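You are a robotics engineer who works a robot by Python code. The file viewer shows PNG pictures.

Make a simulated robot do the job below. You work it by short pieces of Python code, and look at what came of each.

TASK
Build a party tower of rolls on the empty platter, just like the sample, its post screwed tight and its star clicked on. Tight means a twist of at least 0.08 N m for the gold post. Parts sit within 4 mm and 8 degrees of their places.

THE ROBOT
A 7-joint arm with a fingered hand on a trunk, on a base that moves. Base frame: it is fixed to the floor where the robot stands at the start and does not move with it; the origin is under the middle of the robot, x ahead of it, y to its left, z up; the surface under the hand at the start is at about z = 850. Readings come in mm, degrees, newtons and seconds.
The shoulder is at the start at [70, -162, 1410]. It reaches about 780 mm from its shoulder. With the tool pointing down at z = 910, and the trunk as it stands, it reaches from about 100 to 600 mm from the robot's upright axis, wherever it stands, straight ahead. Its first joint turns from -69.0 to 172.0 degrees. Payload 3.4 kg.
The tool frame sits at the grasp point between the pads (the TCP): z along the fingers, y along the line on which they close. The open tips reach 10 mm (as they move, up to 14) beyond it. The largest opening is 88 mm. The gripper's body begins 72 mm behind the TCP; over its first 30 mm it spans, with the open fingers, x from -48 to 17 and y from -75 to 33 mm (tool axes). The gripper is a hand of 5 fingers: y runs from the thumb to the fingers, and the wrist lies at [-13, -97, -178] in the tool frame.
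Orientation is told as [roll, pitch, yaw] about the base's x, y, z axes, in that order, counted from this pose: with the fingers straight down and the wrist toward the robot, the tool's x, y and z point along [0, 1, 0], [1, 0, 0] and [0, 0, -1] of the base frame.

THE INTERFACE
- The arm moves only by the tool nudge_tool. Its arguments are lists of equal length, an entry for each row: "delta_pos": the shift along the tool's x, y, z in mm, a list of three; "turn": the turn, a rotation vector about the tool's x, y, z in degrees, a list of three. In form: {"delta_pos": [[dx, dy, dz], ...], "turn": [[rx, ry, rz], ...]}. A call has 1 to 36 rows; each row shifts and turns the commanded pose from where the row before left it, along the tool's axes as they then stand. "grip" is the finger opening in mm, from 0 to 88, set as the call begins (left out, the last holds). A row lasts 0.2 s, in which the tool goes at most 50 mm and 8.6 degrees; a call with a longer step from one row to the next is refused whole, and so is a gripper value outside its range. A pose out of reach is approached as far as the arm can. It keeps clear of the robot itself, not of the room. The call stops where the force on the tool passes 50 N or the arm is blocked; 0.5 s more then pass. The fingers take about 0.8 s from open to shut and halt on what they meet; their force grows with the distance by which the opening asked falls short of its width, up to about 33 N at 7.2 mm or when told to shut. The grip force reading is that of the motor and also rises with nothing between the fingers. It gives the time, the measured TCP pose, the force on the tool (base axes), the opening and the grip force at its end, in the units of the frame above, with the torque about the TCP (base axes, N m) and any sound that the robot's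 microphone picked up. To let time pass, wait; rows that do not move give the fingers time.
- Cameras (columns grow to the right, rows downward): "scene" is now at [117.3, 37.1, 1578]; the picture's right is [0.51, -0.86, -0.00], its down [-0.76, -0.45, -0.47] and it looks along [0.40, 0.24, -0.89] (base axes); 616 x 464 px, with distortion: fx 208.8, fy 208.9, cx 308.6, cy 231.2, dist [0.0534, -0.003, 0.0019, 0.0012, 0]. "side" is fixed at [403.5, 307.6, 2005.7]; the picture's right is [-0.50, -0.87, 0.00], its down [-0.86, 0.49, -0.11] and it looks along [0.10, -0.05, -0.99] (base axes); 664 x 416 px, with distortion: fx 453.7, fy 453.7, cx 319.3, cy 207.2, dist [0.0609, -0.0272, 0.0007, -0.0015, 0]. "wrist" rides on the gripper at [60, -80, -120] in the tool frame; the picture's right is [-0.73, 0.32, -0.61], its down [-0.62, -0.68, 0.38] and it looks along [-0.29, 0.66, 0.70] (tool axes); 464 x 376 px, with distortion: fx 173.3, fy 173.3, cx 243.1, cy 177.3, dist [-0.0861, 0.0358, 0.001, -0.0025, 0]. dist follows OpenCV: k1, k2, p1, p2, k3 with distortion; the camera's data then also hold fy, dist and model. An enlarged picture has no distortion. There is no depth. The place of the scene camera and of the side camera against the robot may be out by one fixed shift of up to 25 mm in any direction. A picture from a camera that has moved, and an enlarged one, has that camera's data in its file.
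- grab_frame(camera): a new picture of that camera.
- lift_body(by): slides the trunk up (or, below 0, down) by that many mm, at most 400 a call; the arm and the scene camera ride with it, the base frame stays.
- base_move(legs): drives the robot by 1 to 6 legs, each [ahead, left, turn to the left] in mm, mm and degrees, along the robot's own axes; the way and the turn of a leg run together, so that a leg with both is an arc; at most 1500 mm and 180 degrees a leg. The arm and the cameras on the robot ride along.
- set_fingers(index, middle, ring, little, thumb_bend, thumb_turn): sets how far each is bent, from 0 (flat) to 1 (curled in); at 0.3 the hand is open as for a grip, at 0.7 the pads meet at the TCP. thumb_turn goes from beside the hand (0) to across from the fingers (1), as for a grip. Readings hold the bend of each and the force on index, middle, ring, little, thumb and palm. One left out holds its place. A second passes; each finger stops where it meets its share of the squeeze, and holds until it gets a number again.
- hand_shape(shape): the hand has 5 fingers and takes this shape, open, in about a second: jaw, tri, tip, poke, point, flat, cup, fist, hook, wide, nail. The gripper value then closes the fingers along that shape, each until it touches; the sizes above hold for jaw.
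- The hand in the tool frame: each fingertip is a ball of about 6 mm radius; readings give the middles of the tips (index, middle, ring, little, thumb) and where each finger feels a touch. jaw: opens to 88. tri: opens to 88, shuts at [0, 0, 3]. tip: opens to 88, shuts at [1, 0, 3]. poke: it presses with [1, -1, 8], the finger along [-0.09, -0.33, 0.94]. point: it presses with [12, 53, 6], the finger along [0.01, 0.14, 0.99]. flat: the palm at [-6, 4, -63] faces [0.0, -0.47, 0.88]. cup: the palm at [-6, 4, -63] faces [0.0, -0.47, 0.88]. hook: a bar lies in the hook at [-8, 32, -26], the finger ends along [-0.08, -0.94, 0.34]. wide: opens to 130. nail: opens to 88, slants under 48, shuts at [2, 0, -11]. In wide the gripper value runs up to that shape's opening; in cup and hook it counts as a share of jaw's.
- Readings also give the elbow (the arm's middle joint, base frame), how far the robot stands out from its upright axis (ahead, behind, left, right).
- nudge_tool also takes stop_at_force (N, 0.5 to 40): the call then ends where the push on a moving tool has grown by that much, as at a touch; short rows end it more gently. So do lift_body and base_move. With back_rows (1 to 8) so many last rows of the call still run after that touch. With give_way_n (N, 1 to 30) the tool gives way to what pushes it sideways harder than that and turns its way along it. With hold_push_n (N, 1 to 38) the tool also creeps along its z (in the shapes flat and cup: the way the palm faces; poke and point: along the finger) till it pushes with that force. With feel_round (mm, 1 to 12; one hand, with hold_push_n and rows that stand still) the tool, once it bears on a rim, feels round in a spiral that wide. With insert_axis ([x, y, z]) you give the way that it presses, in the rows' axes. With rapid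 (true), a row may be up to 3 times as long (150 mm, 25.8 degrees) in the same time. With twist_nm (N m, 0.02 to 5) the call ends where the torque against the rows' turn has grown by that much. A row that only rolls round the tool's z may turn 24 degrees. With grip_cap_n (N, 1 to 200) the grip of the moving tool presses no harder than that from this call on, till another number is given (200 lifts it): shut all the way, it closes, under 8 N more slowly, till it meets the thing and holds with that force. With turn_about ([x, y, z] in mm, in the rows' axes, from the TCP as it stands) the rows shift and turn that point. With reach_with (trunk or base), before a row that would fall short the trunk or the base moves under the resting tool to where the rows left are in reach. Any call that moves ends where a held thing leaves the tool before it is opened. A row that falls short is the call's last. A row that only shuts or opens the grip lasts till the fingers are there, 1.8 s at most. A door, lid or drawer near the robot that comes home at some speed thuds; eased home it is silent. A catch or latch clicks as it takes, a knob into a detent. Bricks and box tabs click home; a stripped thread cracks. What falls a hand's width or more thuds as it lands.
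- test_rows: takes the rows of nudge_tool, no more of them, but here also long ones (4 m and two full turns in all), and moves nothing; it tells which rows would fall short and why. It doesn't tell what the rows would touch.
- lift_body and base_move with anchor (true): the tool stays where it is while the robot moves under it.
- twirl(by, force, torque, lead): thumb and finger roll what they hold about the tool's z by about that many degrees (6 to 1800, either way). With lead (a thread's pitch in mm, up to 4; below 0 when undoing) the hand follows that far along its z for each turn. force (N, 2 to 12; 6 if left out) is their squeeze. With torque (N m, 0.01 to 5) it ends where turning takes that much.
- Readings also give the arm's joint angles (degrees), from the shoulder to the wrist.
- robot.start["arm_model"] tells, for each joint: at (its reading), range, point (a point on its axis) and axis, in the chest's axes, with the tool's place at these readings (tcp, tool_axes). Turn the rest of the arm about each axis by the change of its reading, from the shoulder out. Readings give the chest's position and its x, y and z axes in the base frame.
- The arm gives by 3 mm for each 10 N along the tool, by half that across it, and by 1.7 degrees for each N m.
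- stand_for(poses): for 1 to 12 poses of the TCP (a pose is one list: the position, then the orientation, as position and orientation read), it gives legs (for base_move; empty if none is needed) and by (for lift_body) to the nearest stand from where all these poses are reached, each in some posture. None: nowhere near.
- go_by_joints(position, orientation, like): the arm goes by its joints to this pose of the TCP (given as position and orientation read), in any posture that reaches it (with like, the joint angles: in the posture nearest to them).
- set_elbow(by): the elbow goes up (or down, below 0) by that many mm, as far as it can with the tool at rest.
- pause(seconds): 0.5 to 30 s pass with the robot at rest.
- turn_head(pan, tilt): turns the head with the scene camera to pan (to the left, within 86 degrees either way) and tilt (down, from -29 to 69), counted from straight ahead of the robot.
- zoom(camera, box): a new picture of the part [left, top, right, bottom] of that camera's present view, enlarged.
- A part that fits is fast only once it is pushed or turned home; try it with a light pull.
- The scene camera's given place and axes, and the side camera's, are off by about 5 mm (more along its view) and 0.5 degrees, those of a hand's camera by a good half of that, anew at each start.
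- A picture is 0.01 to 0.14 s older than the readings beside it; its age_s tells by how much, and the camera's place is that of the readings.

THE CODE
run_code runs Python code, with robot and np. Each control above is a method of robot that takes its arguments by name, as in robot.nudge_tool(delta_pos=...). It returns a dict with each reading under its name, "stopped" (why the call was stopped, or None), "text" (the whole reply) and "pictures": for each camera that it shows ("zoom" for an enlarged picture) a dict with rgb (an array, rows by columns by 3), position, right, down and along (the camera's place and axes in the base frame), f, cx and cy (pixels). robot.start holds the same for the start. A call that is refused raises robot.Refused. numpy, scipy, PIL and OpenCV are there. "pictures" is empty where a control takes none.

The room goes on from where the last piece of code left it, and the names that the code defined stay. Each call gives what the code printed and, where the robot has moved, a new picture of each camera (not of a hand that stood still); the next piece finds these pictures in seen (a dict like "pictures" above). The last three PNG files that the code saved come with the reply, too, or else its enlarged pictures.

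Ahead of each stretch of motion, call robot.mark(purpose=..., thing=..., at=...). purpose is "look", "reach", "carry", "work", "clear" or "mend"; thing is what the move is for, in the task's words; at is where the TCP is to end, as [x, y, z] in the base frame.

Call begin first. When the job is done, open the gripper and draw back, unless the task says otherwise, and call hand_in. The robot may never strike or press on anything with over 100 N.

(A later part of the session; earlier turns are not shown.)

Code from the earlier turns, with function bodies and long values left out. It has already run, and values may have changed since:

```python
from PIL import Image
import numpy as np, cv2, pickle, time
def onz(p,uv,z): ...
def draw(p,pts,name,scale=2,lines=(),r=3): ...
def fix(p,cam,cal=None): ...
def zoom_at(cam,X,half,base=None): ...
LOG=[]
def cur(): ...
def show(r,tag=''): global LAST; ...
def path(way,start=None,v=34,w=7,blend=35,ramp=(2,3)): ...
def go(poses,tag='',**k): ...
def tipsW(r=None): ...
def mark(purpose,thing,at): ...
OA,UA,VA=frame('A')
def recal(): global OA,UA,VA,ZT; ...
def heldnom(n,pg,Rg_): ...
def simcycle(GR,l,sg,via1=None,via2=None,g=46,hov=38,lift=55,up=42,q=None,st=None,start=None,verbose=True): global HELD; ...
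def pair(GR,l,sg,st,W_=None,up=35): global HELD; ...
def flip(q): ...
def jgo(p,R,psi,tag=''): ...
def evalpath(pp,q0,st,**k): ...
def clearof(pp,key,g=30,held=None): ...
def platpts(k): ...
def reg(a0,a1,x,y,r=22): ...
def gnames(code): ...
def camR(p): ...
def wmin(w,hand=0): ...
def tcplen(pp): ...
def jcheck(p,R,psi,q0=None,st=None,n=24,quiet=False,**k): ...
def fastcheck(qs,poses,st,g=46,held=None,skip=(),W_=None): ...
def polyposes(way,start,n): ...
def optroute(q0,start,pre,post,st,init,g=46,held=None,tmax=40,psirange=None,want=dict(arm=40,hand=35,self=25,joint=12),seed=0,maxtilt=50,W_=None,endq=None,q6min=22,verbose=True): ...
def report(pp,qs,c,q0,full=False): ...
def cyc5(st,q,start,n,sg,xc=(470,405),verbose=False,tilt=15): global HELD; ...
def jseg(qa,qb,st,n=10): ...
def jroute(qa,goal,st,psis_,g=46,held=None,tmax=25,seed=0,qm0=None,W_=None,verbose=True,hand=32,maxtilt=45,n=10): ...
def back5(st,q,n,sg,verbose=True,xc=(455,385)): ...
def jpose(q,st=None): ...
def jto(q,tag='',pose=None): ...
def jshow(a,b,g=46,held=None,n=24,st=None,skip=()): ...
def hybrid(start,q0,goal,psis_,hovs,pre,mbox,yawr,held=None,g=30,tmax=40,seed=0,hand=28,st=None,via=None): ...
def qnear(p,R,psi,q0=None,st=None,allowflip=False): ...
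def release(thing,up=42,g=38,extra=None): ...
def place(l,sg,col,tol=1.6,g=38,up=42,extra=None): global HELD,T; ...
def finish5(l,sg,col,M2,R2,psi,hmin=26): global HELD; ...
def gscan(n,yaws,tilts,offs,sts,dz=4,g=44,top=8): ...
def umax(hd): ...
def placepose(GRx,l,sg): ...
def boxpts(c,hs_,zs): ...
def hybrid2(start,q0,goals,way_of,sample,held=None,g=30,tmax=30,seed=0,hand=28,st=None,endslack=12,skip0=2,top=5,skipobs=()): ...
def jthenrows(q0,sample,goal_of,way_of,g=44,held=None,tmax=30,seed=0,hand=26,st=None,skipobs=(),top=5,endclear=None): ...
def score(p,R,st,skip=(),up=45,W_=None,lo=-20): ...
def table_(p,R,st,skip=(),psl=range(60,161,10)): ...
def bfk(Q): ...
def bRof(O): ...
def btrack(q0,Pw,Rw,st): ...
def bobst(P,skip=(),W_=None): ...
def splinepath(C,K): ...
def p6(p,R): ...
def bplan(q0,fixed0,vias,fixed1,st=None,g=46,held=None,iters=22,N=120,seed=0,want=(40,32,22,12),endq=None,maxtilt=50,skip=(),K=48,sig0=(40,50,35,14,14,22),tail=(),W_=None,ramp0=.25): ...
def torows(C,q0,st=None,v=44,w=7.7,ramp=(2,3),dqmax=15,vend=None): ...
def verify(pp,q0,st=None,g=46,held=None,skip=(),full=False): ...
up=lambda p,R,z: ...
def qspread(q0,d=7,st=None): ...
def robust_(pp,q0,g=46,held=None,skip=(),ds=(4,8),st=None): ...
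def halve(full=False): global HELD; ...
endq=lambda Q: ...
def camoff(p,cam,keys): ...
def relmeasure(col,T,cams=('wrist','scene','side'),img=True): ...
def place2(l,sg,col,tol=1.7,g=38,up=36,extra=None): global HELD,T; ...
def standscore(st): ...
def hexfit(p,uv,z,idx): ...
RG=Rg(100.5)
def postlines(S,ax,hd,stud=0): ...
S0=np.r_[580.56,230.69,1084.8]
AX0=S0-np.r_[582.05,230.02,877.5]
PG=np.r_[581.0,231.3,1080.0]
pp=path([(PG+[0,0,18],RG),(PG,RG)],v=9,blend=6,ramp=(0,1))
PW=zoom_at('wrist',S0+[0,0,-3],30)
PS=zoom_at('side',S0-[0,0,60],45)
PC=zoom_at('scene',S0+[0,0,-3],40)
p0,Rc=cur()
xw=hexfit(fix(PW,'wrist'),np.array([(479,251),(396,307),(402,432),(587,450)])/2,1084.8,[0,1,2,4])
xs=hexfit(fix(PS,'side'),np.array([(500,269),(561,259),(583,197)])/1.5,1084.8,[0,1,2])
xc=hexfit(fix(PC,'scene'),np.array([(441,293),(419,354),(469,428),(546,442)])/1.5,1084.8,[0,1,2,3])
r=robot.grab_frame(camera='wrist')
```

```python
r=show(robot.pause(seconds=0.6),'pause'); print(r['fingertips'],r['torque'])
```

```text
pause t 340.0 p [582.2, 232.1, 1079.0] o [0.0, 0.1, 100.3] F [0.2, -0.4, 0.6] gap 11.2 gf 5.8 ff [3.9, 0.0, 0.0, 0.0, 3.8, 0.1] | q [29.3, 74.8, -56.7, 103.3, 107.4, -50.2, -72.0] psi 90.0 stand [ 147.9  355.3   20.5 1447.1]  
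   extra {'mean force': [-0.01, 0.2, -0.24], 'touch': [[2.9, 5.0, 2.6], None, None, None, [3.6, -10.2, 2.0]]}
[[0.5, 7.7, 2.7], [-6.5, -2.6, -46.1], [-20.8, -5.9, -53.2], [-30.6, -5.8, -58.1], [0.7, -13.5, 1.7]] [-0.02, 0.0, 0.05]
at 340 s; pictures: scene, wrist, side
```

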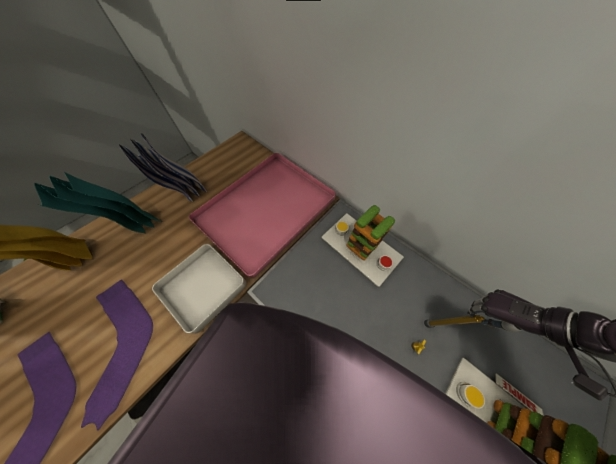

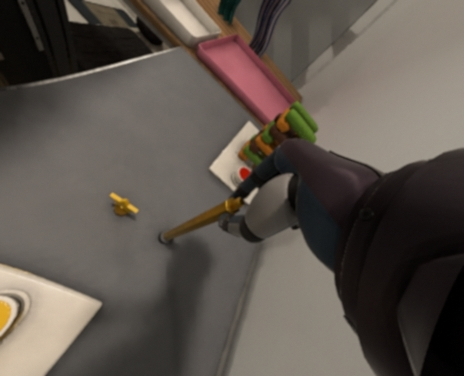

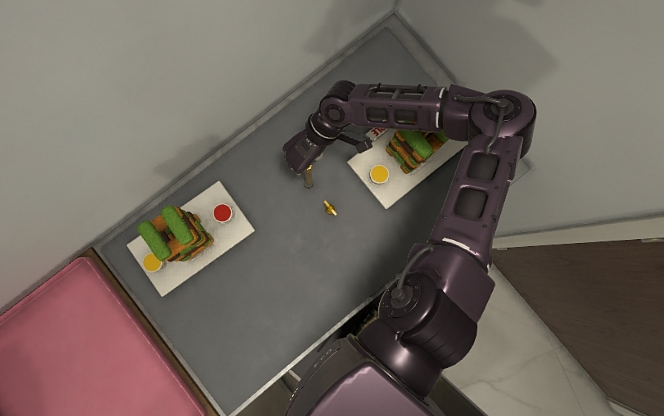

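```python
n_=0
for L_ in LOG[::-1]:
    if 'touch' in L_ and L_['touch'][4] is not None and L_['touch'][0] is not None:
        ft=np.array(L_['fingertips']); print(L_['clock'],L_['shape'],'gap',L_['finger_gap'],L_['finger forces'],'idx',ft[0],np.round(np.array(L_['touch'][0])-ft[0],1),'th',ft[4],np.round(np.array(L_['touch'][4])-ft[4],1),L_['bend']); n_+=1
        if n_>14: break
for L_ in LOG:
    if 'touch' in L_ and L_['touch'][4] is not None and L_['finger_gap']>34: 
        ft=np.array(L_['fingertips']); print(L_['clock'],L_['shape'],'gap',L_['finger_gap'],L_['finger forces'],ft[[0,1,4]].tolist(),L_['touch'])
PW3=zoom_at('wrist',S0+[0,0,-6],20); PC3=zoom_at('scene',S0+[0,0,-6],25)
Image.fromarray(np.clip(PW3['rgb'].astype(float)*1.8,0,255).astype('uint8')).resize((928,760),Image.LANCZOS).save('a.png'); Image.fromarray(np.clip(PC3['rgb'].astype(float)*2,0,255).astype('uint8')).resize((924,693),Image.LANCZOS).save('b.png')
```

```text
340.0 tip gap 11.2 [3.9, 0.0, 0.0, 0.0, 3.8, 0.1] idx [0.5 7.7 2.7] [ 2.4 -2.7 -0.1] th [  0.7 -13.5   1.7] [2.9 3.3 0.3] [0.67, 0.99, 1.0, 1.0, 0.62, 1.0]
339.4 tip gap 11.2 [3.9, 0.0, 0.0, 0.0, 3.9, 0.0] idx [0.5 7.7 2.7] [ 2.1 -2.3  0.5] th [  0.7 -13.5   1.7] [2.3 3.7 0.8] [0.67, 0.96, 0.98, 0.99, 0.62, 1.0]
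328.0 tri gap 24.9 [4.6, 5.1, 0.0, 0.1, 9.7, 0.1] idx [ 7.  18.2  3.2] [-0.2 -3.4 -1.5] th [  0.9 -20.    2.6] [-0.9  3.3  0.9] [0.59, 0.59, 1.0, 1.0, 0.58, 1.0]
326.2 tri gap 24.9 [4.6, 4.8, 0.0, 0.0, 9.4, 0.1] idx [ 6.8 20.   2.7] [ 0.5 -5.3  0.2] th [  0.  -19.7   4.3] [-0.3  3.5 -1.1] [0.59, 0.59, 1.0, 1.0, 0.58, 1.0]
320.6 tri gap 24.6 [4.4, 5.0, 0.0, 0.0, 9.2, 0.0] idx [ 7.7 18.6  3.1] [-0.5 -3.4  0.3] th [  0.  -19.7   4.3] [ 0.   3.3 -1.5] [0.59, 0.59, 0.98, 0.99, 0.59, 1.0]
308.4 tri gap 24.7 [5.2, 3.8, 0.0, 0.0, 9.0, 0.0] idx [ 7.5 18.2  2.8] [-1.2 -3.  -0.1] th [  0.4 -19.9   3.1] [-0.5  3.6 -0.7] [0.59, 0.58, 1.0, 1.0, 0.58, 1.0]
307.1 tri gap 26.2 [4.8, 3.8, 0.0, 0.0, 8.6, 0.1] idx [ 7.5 18.2  2.8] [-0.6 -3.1 -0.5] th [  0.4 -19.9   3.1] [ 0.2  3.8 -1. ] [0.59, 0.59, 1.0, 1.0, 0.58, 1.0]
302.2 tri gap 26.1 [5.1, 3.7, 0.0, 0.0, 8.8, 0.0] idx [ 7.5 18.2  2.8] [-0.4 -3.4  0.7] th [ -0.7 -20.1   1.7] [1.3 3.8 0. ] [0.58, 0.59, 0.98, 0.99, 0.58, 1.0]
291.0 tri gap 23.6 [4.0, 4.7, 0.0, 0.0, 8.9, 0.0] idx [ 8.2 17.3  2.2] [ 0.3 -1.9  0.3] th [  0.5 -20.6   2.9] [-1.   4.2  0.5] [0.58, 0.59, 1.0, 1.0, 0.59, 1.0]
289.2 tri gap 25.2 [3.8, 4.6, 0.1, 0.0, 8.4, 0.1] idx [ 6.5 18.   3.3] [ 0.1 -2.9 -0.4] th [ -0.5 -21.3   2.8] [-0.4  4.7 -0.2] [0.59, 0.59, 1.0, 1.0, 0.59, 1.0]
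283.8 tri gap 25.8 [4.0, 3.8, 0.1, 0.0, 8.1, 0.0] idx [ 6.2 19.1  2.6] [ 0.7 -5.   0.2] th [ -0.3 -20.2   2.9] [-0.2  4.3 -0.1] [0.58, 0.58, 0.97, 0.98, 0.58, 1.0]
270.6 tri gap 26.0 [4.6, 4.4, 0.1, 0.0, 9.2, 0.0] idx [ 7.6 18.1  3. ] [-0.4 -2.5  0.2] th [  0.3 -19.7   3. ] [ 0.6  3.8 -0.6] [0.59, 0.59, 1.0, 1.0, 0.58, 1.0]
269.0 tri gap 25.9 [4.3, 4.4, 0.0, 0.1, 8.7, 0.0] idx [ 7.  19.5  2.9] [-0.6 -4.6 -0.3] th [  0.3 -19.7   3. ] [ 1.2  4.2 -0.7] [0.58, 0.59, 1.0, 1.0, 0.58, 1.0]
263.4 tri gap 26.5 [4.5, 4.1, 0.0, 0.0, 8.6, 0.0] idx [ 7.  19.5  2.9] [-0.5 -4.   0.4] th [  0.1 -19.6   2.4] [ 0.1  3.1 -0.3] [0.58, 0.58, 0.98, 0.99, 0.58, 1.0]
250.3 tri gap 26.3 [3.8, 4.4, 0.1, 0.0, 7.8, 0.0] idx [ 7.6 18.9  3.5] [-0.1 -2.5 -0.6] th [ -0.7 -18.6   1.3] [-0.5  2.9  1.1] [0.57, 0.58, 1.0, 1.0, 0.58, 1.0]
52.9 tri gap 37.4 [3.8, 4.3, 0.0, 0.0, 8.1, 0.0] [[7.6, 23.9, 2.6], [-7.3, 22.0, 3.5], [-0.6, -28.0, 2.6]] [[6.8, 20.2, 3.1], [-5.8, 19.2, 3.6], None, None, [0.2, -24.0, 2.0]]
55.7 tri gap 37.0 [3.7, 4.3, 0.1, 0.0, 7.9, 0.1] [[7.6, 23.9, 2.6], [-7.3, 22.0, 3.5], [-0.6, -28.0, 2.6]] [[6.8, 19.6, 2.8], [-6.0, 19.1, 2.9], None, None, [0.1, -24.0, 1.5]]
57.3 tri gap 36.9 [3.7, 4.4, 0.0, 0.0, 8.2, 0.1] [[6.3, 23.3, 3.3], [-7.3, 22.0, 3.5], [-0.6, -28.0, 2.6]] [[7.0, 19.9, 3.4], [-6.3, 19.6, 2.8], None, None, [-0.3, -23.4, 1.9]]
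68.8 tri gap 38.3 [3.7, 4.1, 0.0, 0.0, 8.2, 0.1] [[8.0, 25.0, 3.9], [-7.5, 24.8, 2.8], [-0.4, -25.7, 1.6]] [[6.6, 21.6, 3.2], [-6.2, 21.1, 2.1], None, None, [0.1, -22.0, 1.3]]
73.3 tri gap 37.8 [4.0, 3.9, 0.0, 0.0, 7.8, 0.1] [[8.0, 25.0, 3.9], [-7.5, 24.8, 2.8], [-0.4, -25.7, 1.6]] [[6.6, 22.7, 2.2], [-6.4, 21.5, 2.6], None, None, [-0.5, -22.0, 1.6]]
75.1 tri gap 38.2 [4.3, 4.0, 0.0, 0.0, 7.8, 0.1] [[8.0, 25.0, 3.9], [-7.5, 24.8, 2.8], [-0.4, -25.7, 1.6]] [[6.7, 20.8, 1.8], [-5.7, 22.7, 2.9], None, None, [-0.5, -22.2, 2.5]]
at 340 s; pictures: a.png, b.png
```

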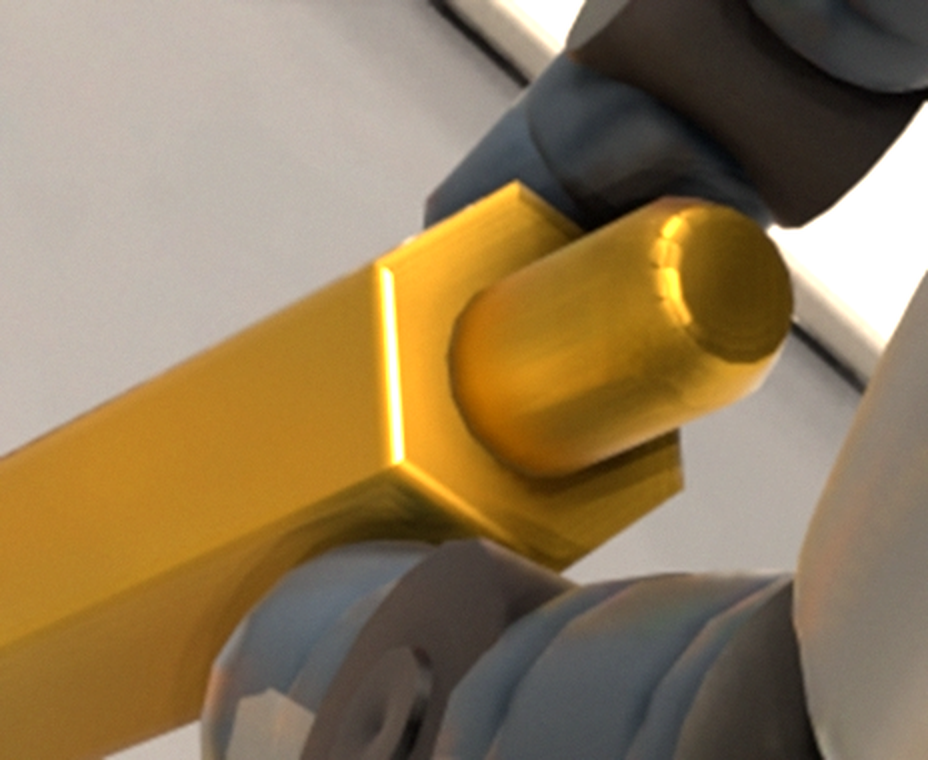

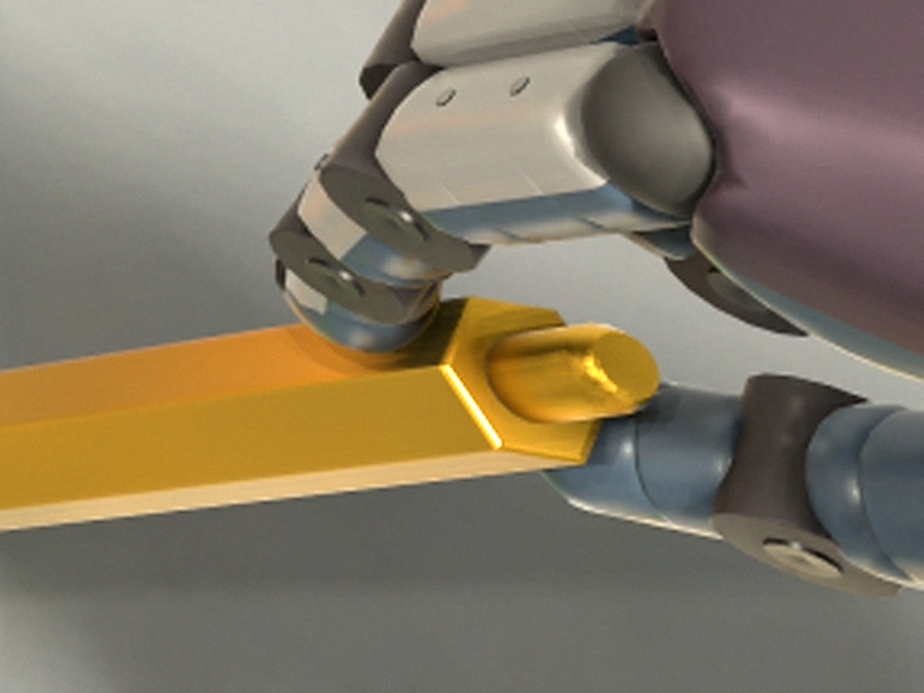

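```python
mark('mend','gold post',cur()[0]+cur()[1]@[2,-1.5,0])
r=show(robot.nudge_tool(delta_pos=[[0,0,0],[0,0,0],[1.0,-.75,0],[1.0,-.75,0],[0,0,0]],turn=[[0,0,0]]*5,grip=21),'ease'); print(r['fingertips'])
PW=zoom_at('wrist',S0+[0,0,-3],30); PS=zoom_at('side',S0-[0,0,60],45); PC=zoom_at('scene',S0+[0,0,-3],40)
for p,cam,nm_,sc_ in((PW,'wrist','a.png',2),(PS,'side','b.png',1.5),(PC,'scene','c.png',1.5)): draw(fix(p,cam),tipsW(),nm_,sc_,postlines(S0,AX0,10.5))
```

```text
ease t 341.8 p [580.2, 231.1, 1078.1] o [0.0, 0.2, 100.3] F [0.0, 0.2, 0.5] gap 21.5 gf 0.2 ff [0.1, 0.0, 0.0, 0.0, 0.0, 0.0] | q [29.0, 75.1, -56.8, 103.6, 107.5, -49.9, -72.0] psi 91.0 stand [ 147.7  355.3   20.5 1447.1]  
   extra {"joints allow a turn about the tool's z of": [30.0, -170.0]}
[[-0.1, 17.4, 3.4], [-7.2, -3.2, -39.6], [-20.6, -6.4, -47.7], [-30.7, -6.7, -51.6], [-1.1, -16.6, 2.0]]
at 342 s; pictures: scene, wrist, side, a.png, b.png, c.png
```

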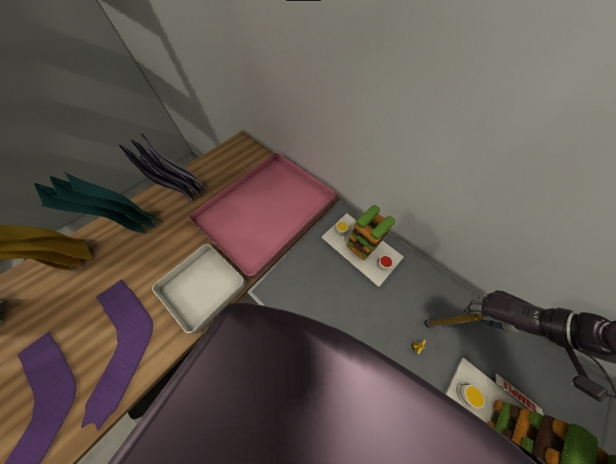

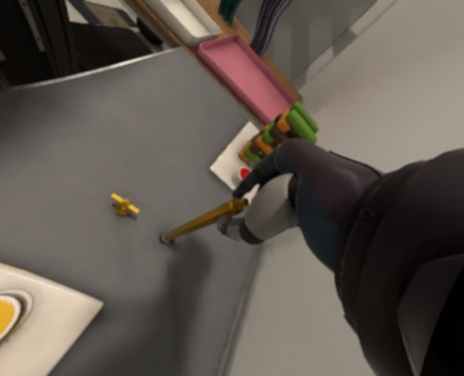

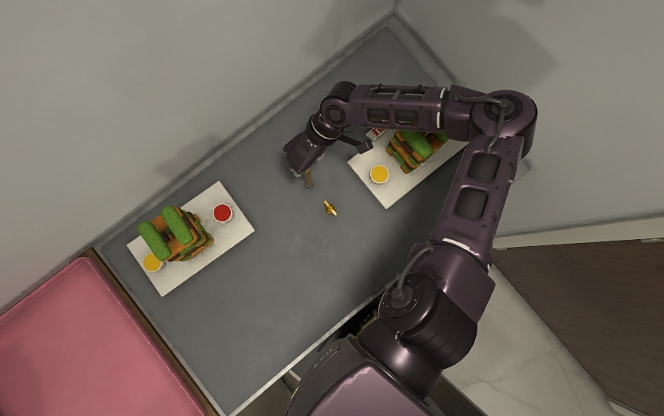

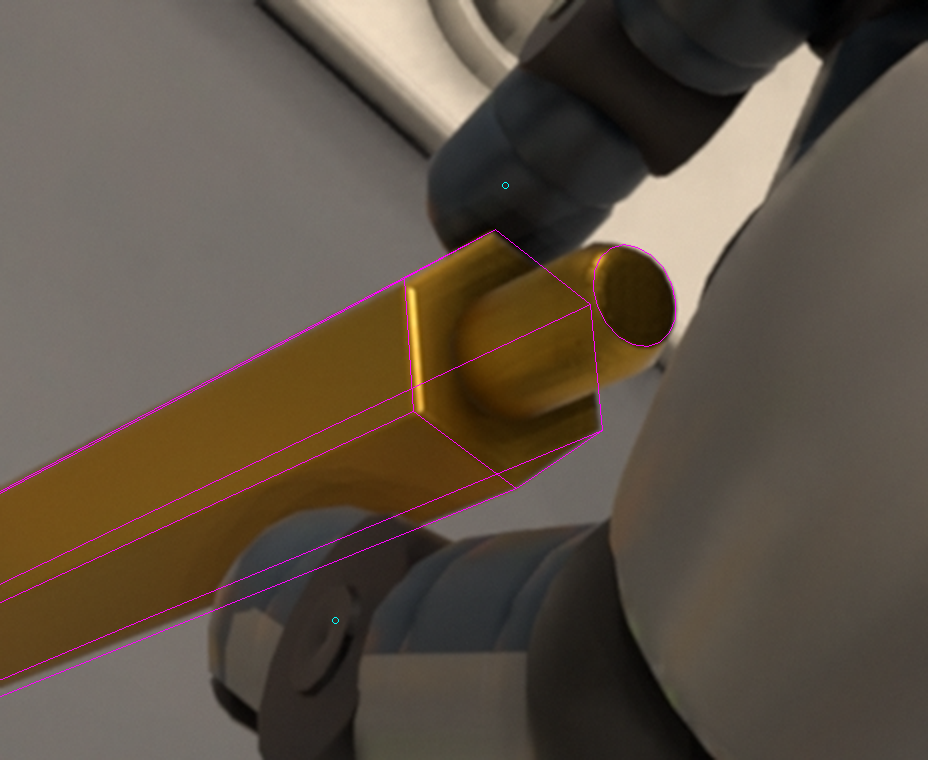

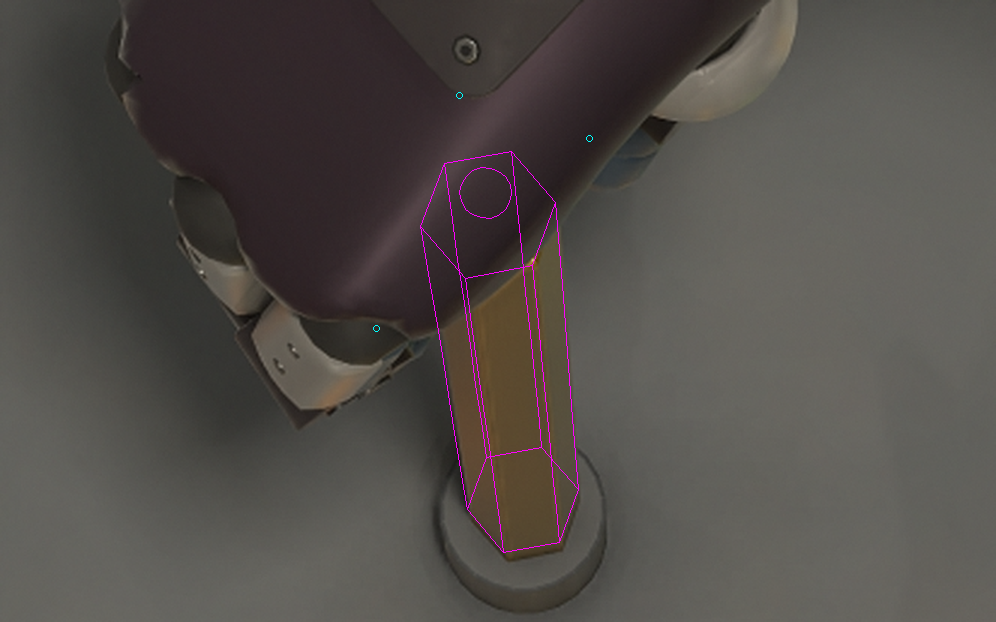

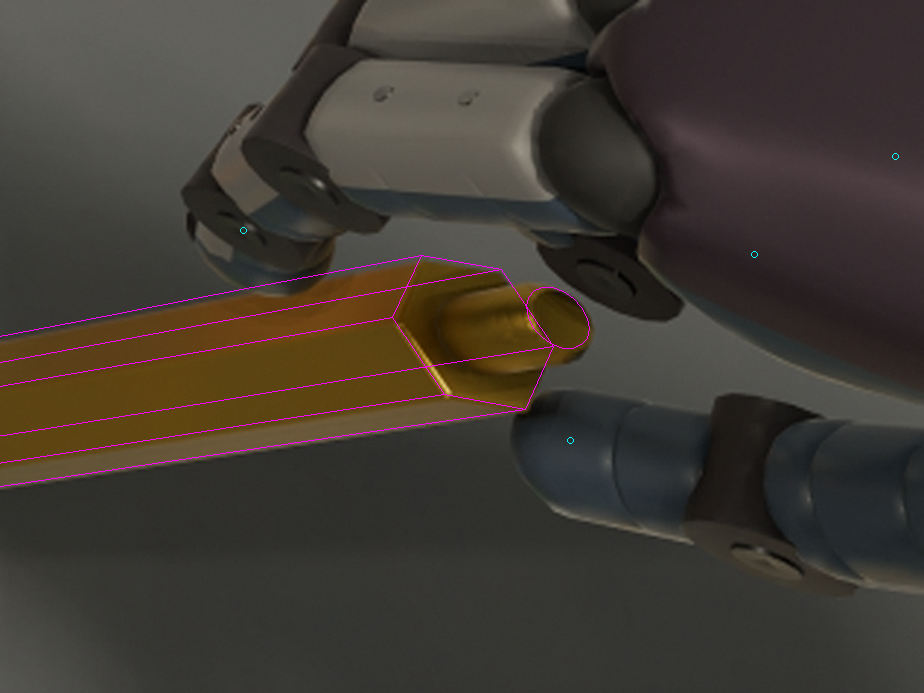

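```python
mark('reach','gold post',cur()[0])
r=show(robot.nudge_tool(delta_pos=[[0,0,0]],turn=[[0,0,0]],grip=0,grip_cap_n=20),'close'); print(r['fingertips'],r['bend'])
PW=zoom_at('wrist',S0+[0,0,-3],30); PS=zoom_at('side',S0-[0,0,60],45); PC=zoom_at('scene',S0+[0,0,-3],40)
for p,cam,nm_,sc_ in((PW,'wrist','a.png',2),(PS,'side','b.png',1.5),(PC,'scene','c.png',1.5)): draw(fix(p,cam),tipsW(),nm_,sc_,postlines(S0,AX0,10.5))
```

```text
close t 343.2 p [580.0, 230.6, 1078.0] o [0.1, 0.1, 100.3] F [-0.3, -0.4, 0.3] gap 7.6 gf 20.3 ff [19.7, 0.0, 0.0, 0.0, 19.6, 0.0] | q [29.0, 75.1, -56.7, 103.6, 107.6, -49.9, -72.2] psi 91.0 stand [ 147.8  355.3   20.5 1447.1]  
   extra {'mean force': [-0.1, 0.12, 0.04], 'touch': [[1.0, 5.4, 3.4], None, None, None, [-3.5, -7.9, 2.1]], "joints allow a turn about the tool's z of": [30.0, -170.0]}
[[0.8, 7.5, 3.1], [-6.8, -2.9, -44.9], [-21.0, -6.8, -50.9], [-30.3, -6.5, -56.2], [-4.3, -10.8, 2.4]] [0.68, 0.97, 0.99, 1.0, 0.65, 1.0]
at 343 s; pictures: scene, wrist, side, a.png, b.png, c.png
```

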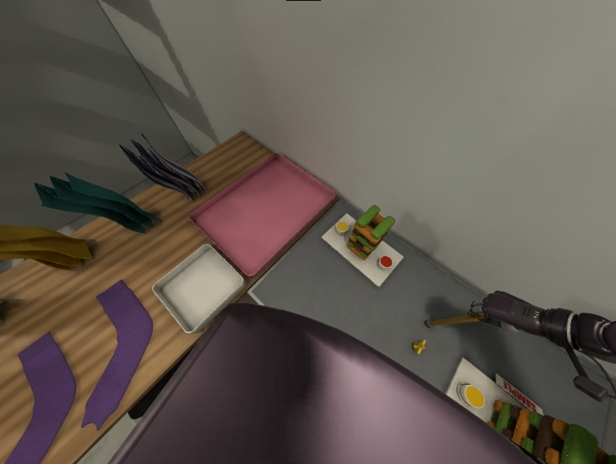

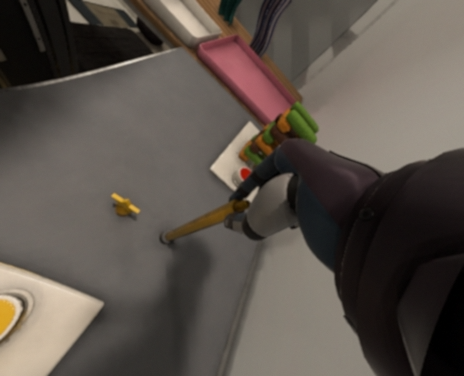

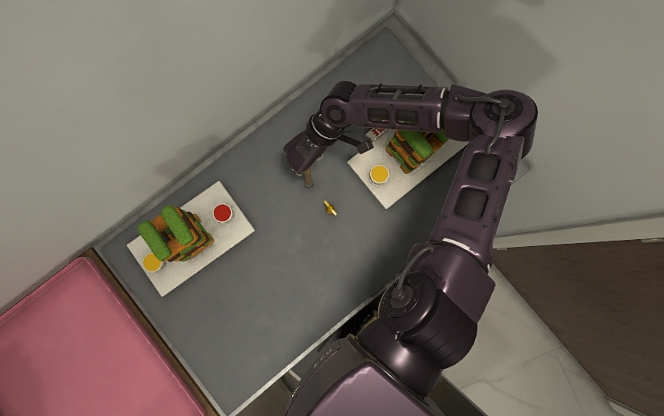

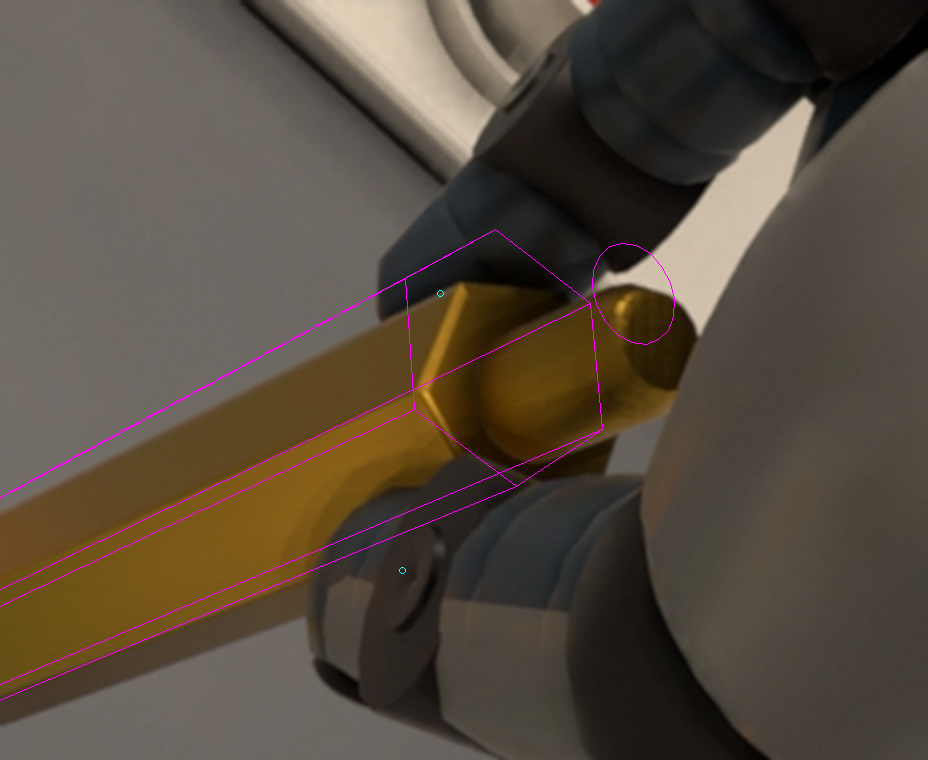

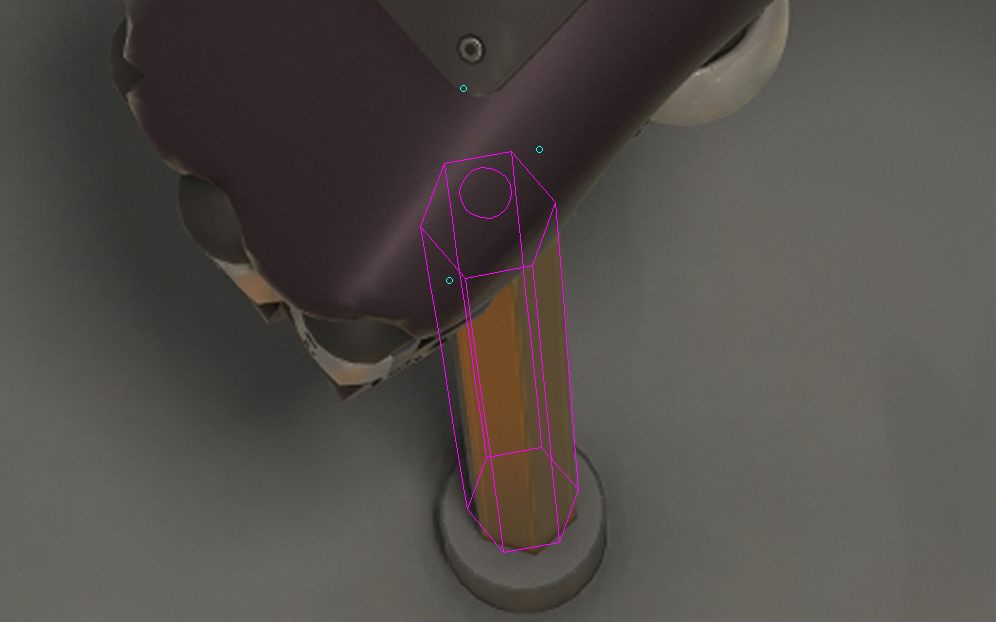

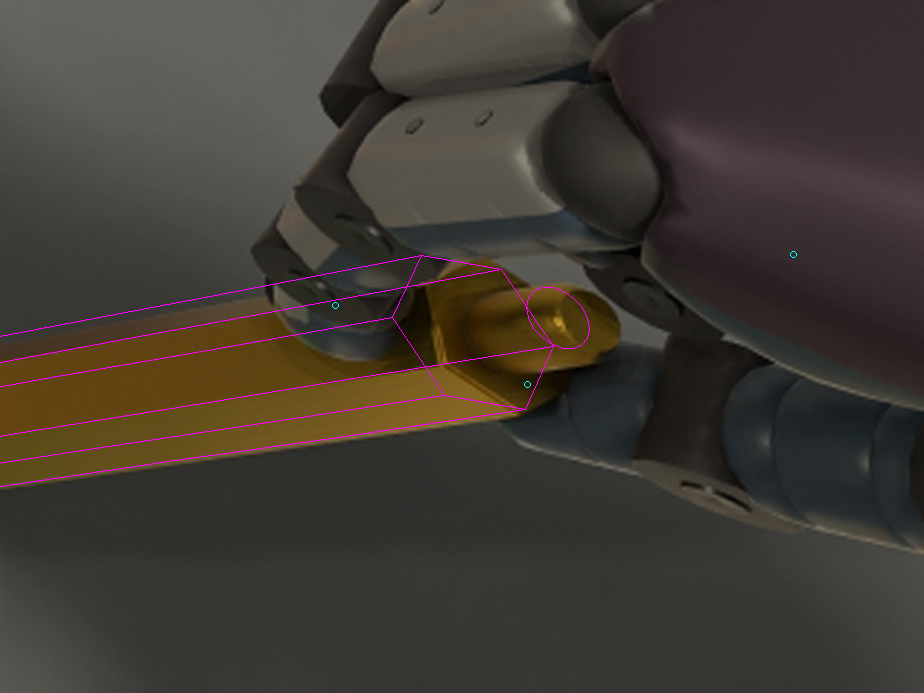

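```python
r=show(robot.nudge_tool(delta_pos=[[0,0,0]]*3,turn=[[0,0,0]]*3,grip_cap_n=12),'cap12'); print(r['fingertips'],r['bend'])
PW=zoom_at('wrist',S0+[0,0,-3],30); PS=zoom_at('side',S0-[0,0,60],45); PC=zoom_at('scene',S0+[0,0,-3],40)
for p,cam,nm_,sc_ in((PW,'wrist','a.png',2),(PS,'side','b.png',1.5),(PC,'scene','c.png',1.5)): draw(fix(p,cam),tipsW(),nm_,sc_,postlines(S0,AX0,10.5))
```

```text
cap12 t 344.3 p [580.7, 229.2, 1078.9] o [0.0, 0.1, 100.3] F [-1.2, -1.5, 0.0] gap 7.1 gf 12.8 ff [10.9, 0.0, 0.1, 0.1, 10.8, 0.0] | q [29.0, 75.1, -56.7, 103.6, 107.6, -49.9, -72.2] psi 91.0 stand [ 147.9  355.3   20.5 1447.1]  
   extra {'mean force': [-0.17, 0.01, 0.11], 'touch': [[0.8, 6.8, 3.4], None, None, None, [0.0, -7.5, 2.4]], "joints allow a turn about the tool's z of": [30.0, -170.0]}
[[0.4, 9.8, 5.0], [-7.1, -2.3, -49.4], [-21.0, -3.7, -54.4], [-30.7, -5.3, -60.5], [1.0, -11.6, 2.5]] [0.66, 1.0, 1.0, 1.0, 0.65, 1.0]
at 344 s; pictures: scene, wrist, side, a.png, b.png, c.png
```

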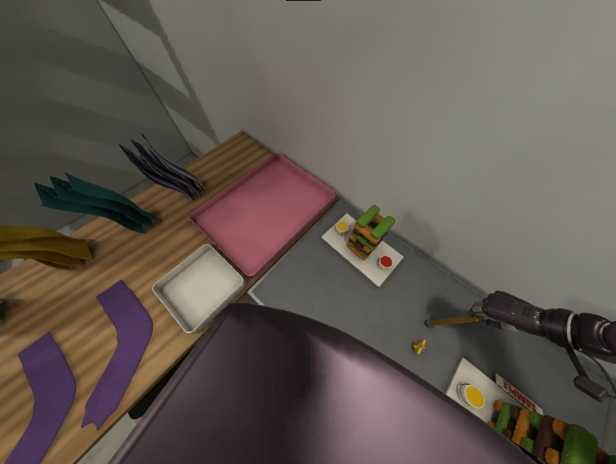

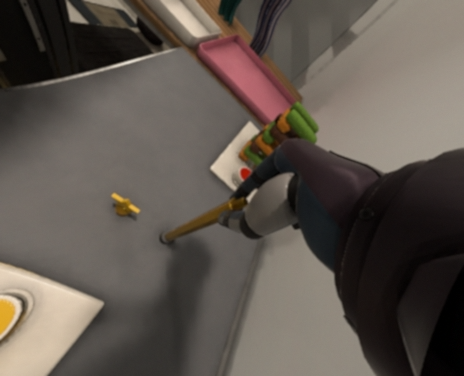

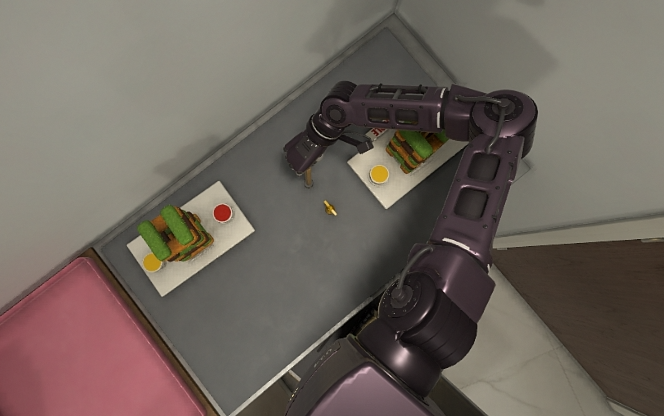

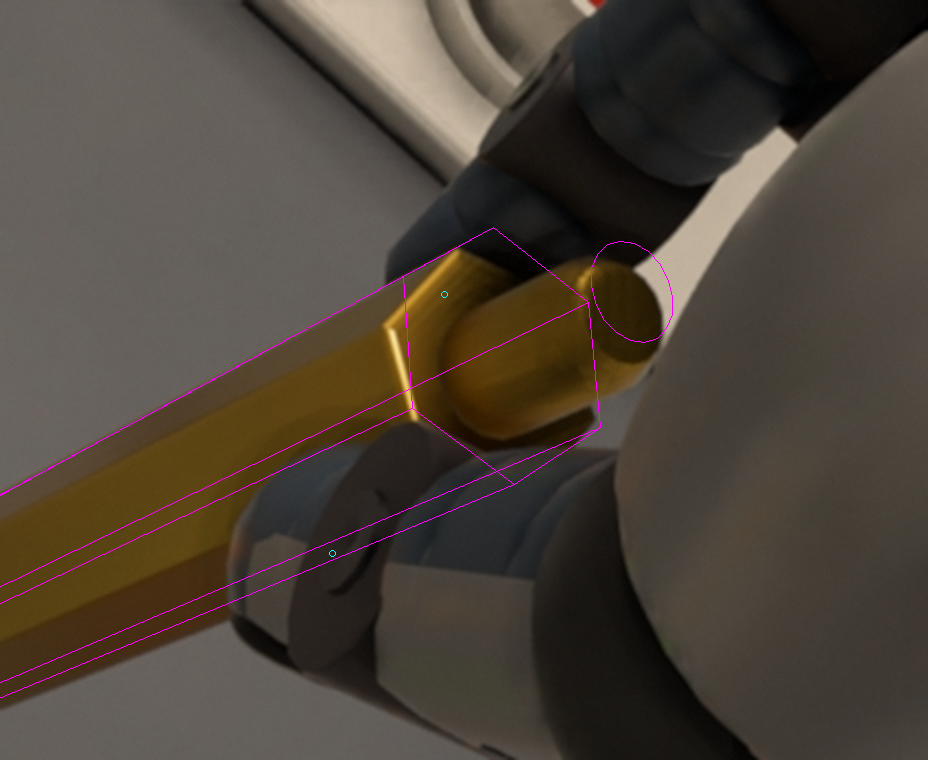

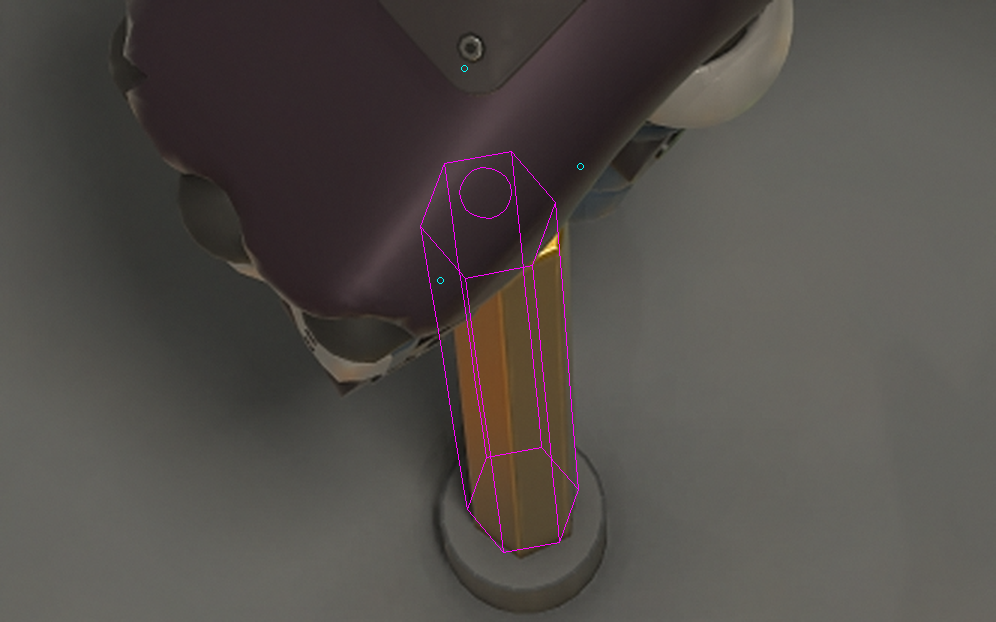

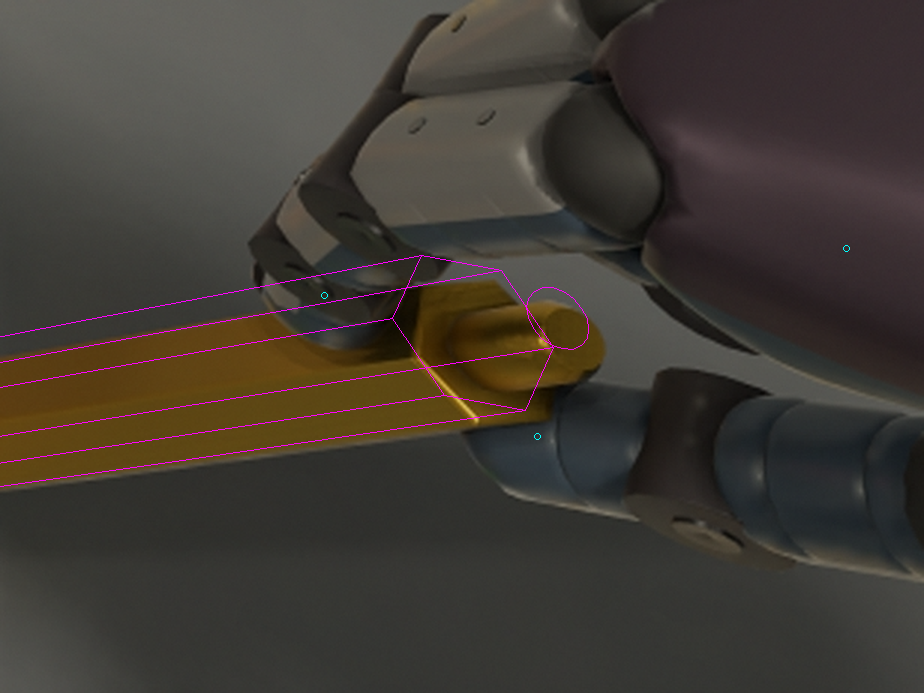

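```python
p0,Rc=cur(); mark('carry','gold post',np.r_[OA[:2],1305])
pp=path([(p0+[0,0,45],Rc)],v=6,ramp=(1,1))
r=go(pp,'lift',stop_at_force=7); print(r['fingertips'],r['torque'])
B_=np.r_[582,230,877.5+45-8]
PWb=zoom_at('wrist',B_,26); PCb=zoom_at('scene',B_,26); PSb=zoom_at('side',B_,40)
Image.fromarray(PWb['rgb']).resize((928,760),Image.LANCZOS).save('a.png'); Image.fromarray(np.clip(PCb['rgb']*1.6,0,255).astype('uint8')).resize((924,693),Image.LANCZOS).save('b.png'); Image.fromarray(PSb['rgb']).save('c.png')
```

```text
lift t 346.6 p [580.2, 229.5, 1124.2] o [0.0, 0.2, 100.3] F [-0.2, 0.2, -1.6] gap 7.8 gf 12.1 ff [11.2, 0.0, 0.1, 0.1, 11.0, 0.0] | q [31.8, 79.4, -54.0, 108.9, 109.2, -53.4, -67.8] psi 90.0 stand [ 147.9  355.2   20.5 1447.1]  
   extra {'touch': [[1.6, 6.7, 3.0], None, None, None, [-0.1, -8.1, 2.2]], "joints allow a turn about the tool's z of": [30.0, -160.0]}
[[0.4, 9.8, 5.0], [-7.1, -2.3, -49.4], [-21.0, -2.6, -54.7], [-30.7, -5.3, -60.5], [1.8, -11.7, 2.3]] [0.02, 0.01, 0.01]
at 347 s; pictures: scene, wrist, side, a.png, b.png, c.png
```

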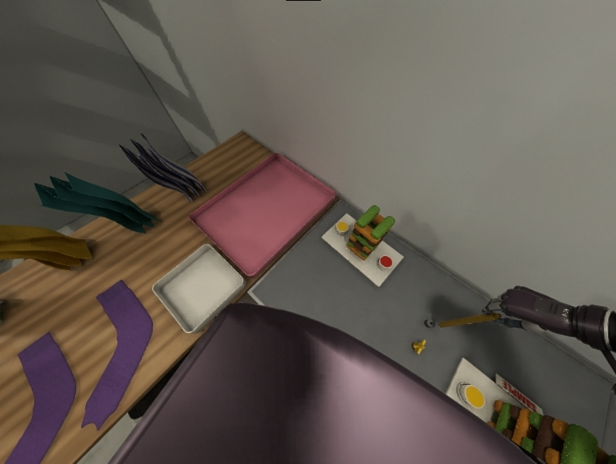

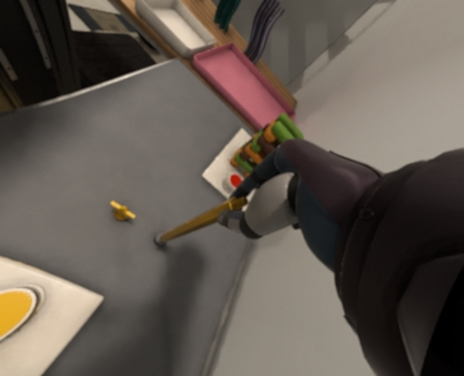

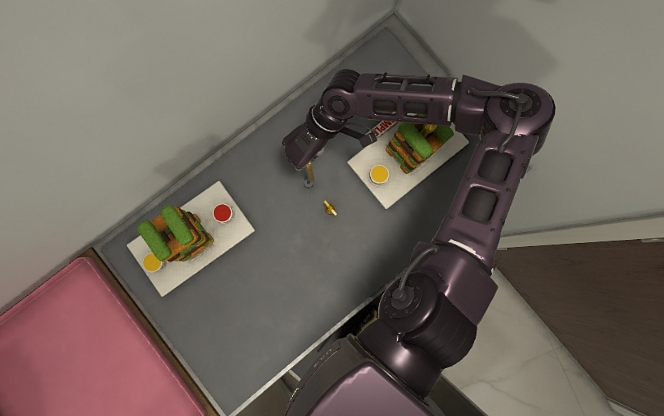

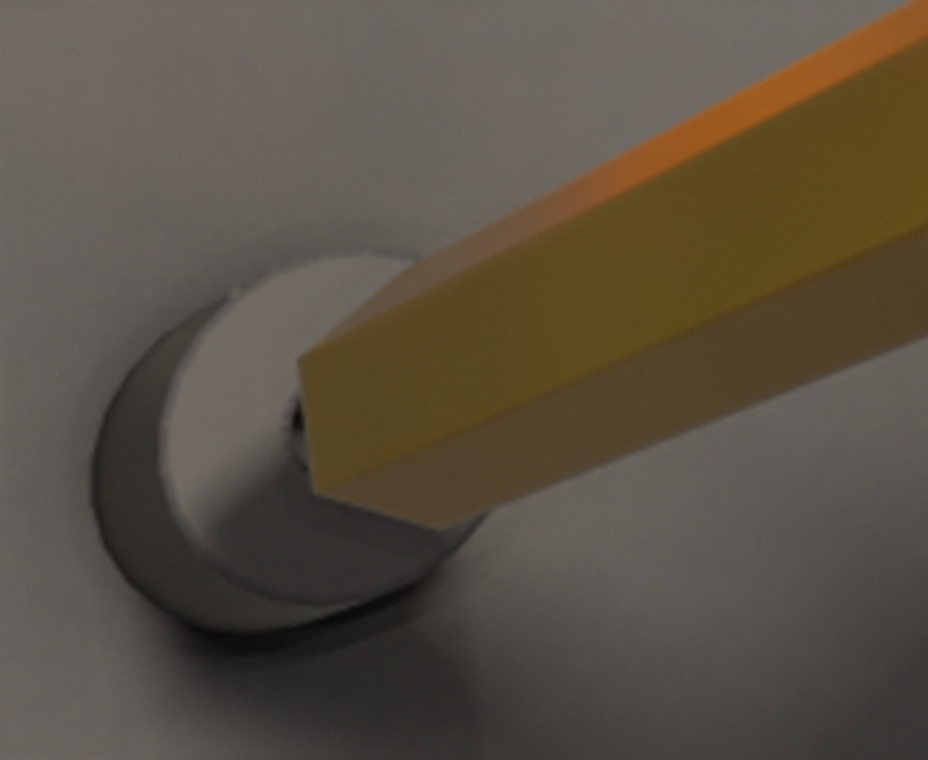

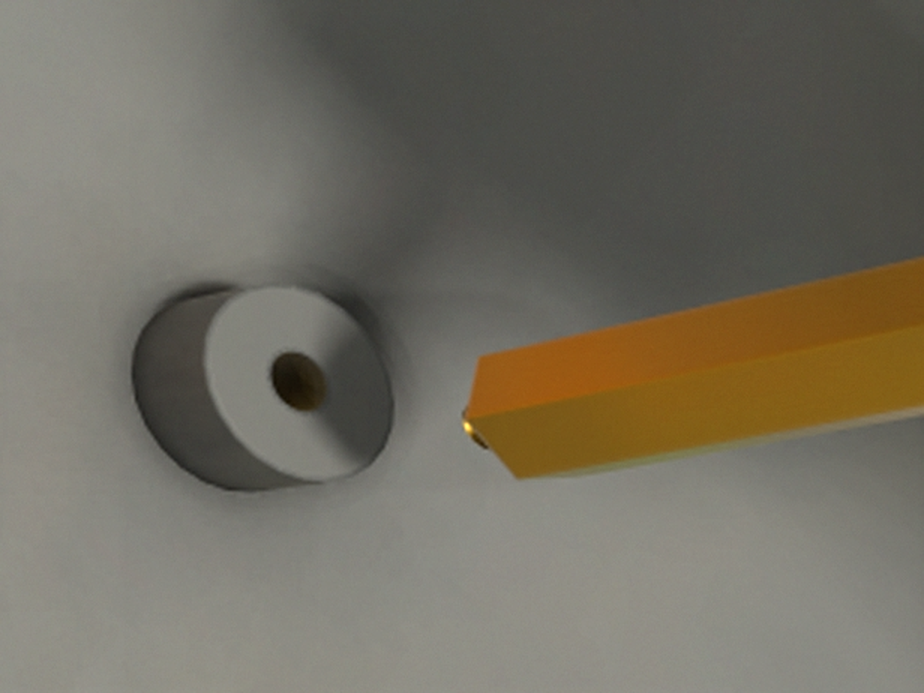

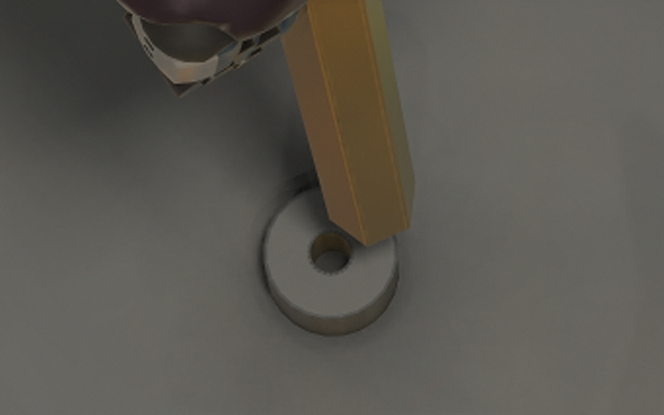

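```python
p0,Rc=cur(); zb=877.5+45.3
xw=hexfit(fix(PWb,'wrist'),np.array([(419,262),(298,359),(314,488),(442,529)])/2,zb,[0,1,2,3])
xc=hexfit(fix(PCb,'scene'),np.array([(480,357),(467,420),(517,478)])/1.5,zb,[0,1,2])
xs=hexfit(fix(PSb,'side'),np.array([(329,219),(366,246),(410,226),(415,181)]),zb,[0,1,2,3])
print('holder hole: scene',onz(fix(PCb,'scene'),np.array([299,381])/1.5,877.5),'side',onz(fix(PSb,'side'),(330,253),877.5),'wrist',onz(fix(PWb,'wrist'),np.array([337,428])/2,877.5))
S1=S0+[0,0,45.3]
PW=zoom_at('wrist',S1+[0,0,-3],30); PS=zoom_at('side',S1-[0,0,60],45); PC=zoom_at('scene',S1+[0,0,-3],40)
for p,cam,nm_,sc_ in((PW,'wrist','a.png',2),(PC,'scene','c.png',1.5)): draw(fix(p,cam),tipsW(),nm_,sc_,[])
PCs=zoom_at('scene',np.r_[xc[:2],zb-5],10); Image.fromarray(np.clip(PCs['rgb']*1.6,0,255).astype('uint8')).save('b.png')
```

```text
centre [579.84 224.96] R 8.16195321973843 AF 14.136917665587346 corner heading 21.710555681712606 rms 0.2308166273699913
centre [579.5  222.28] R 7.869802108478376 AF 13.630897097397224 corner heading 23.736229833530956 rms 0.0532790950221164
centre [578.08 223.16] R 8.049246533858865 AF 13.941703959291232 corner heading 24.2340675126934 rms 0.11846033224903572
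holder hole: scene [581.8  230.13 877.5 ] side [580.79 230.9  877.5 ] wrist [582.19 231.41 877.5 ]
at 347 s; pictures: a.png, c.png, b.png
```

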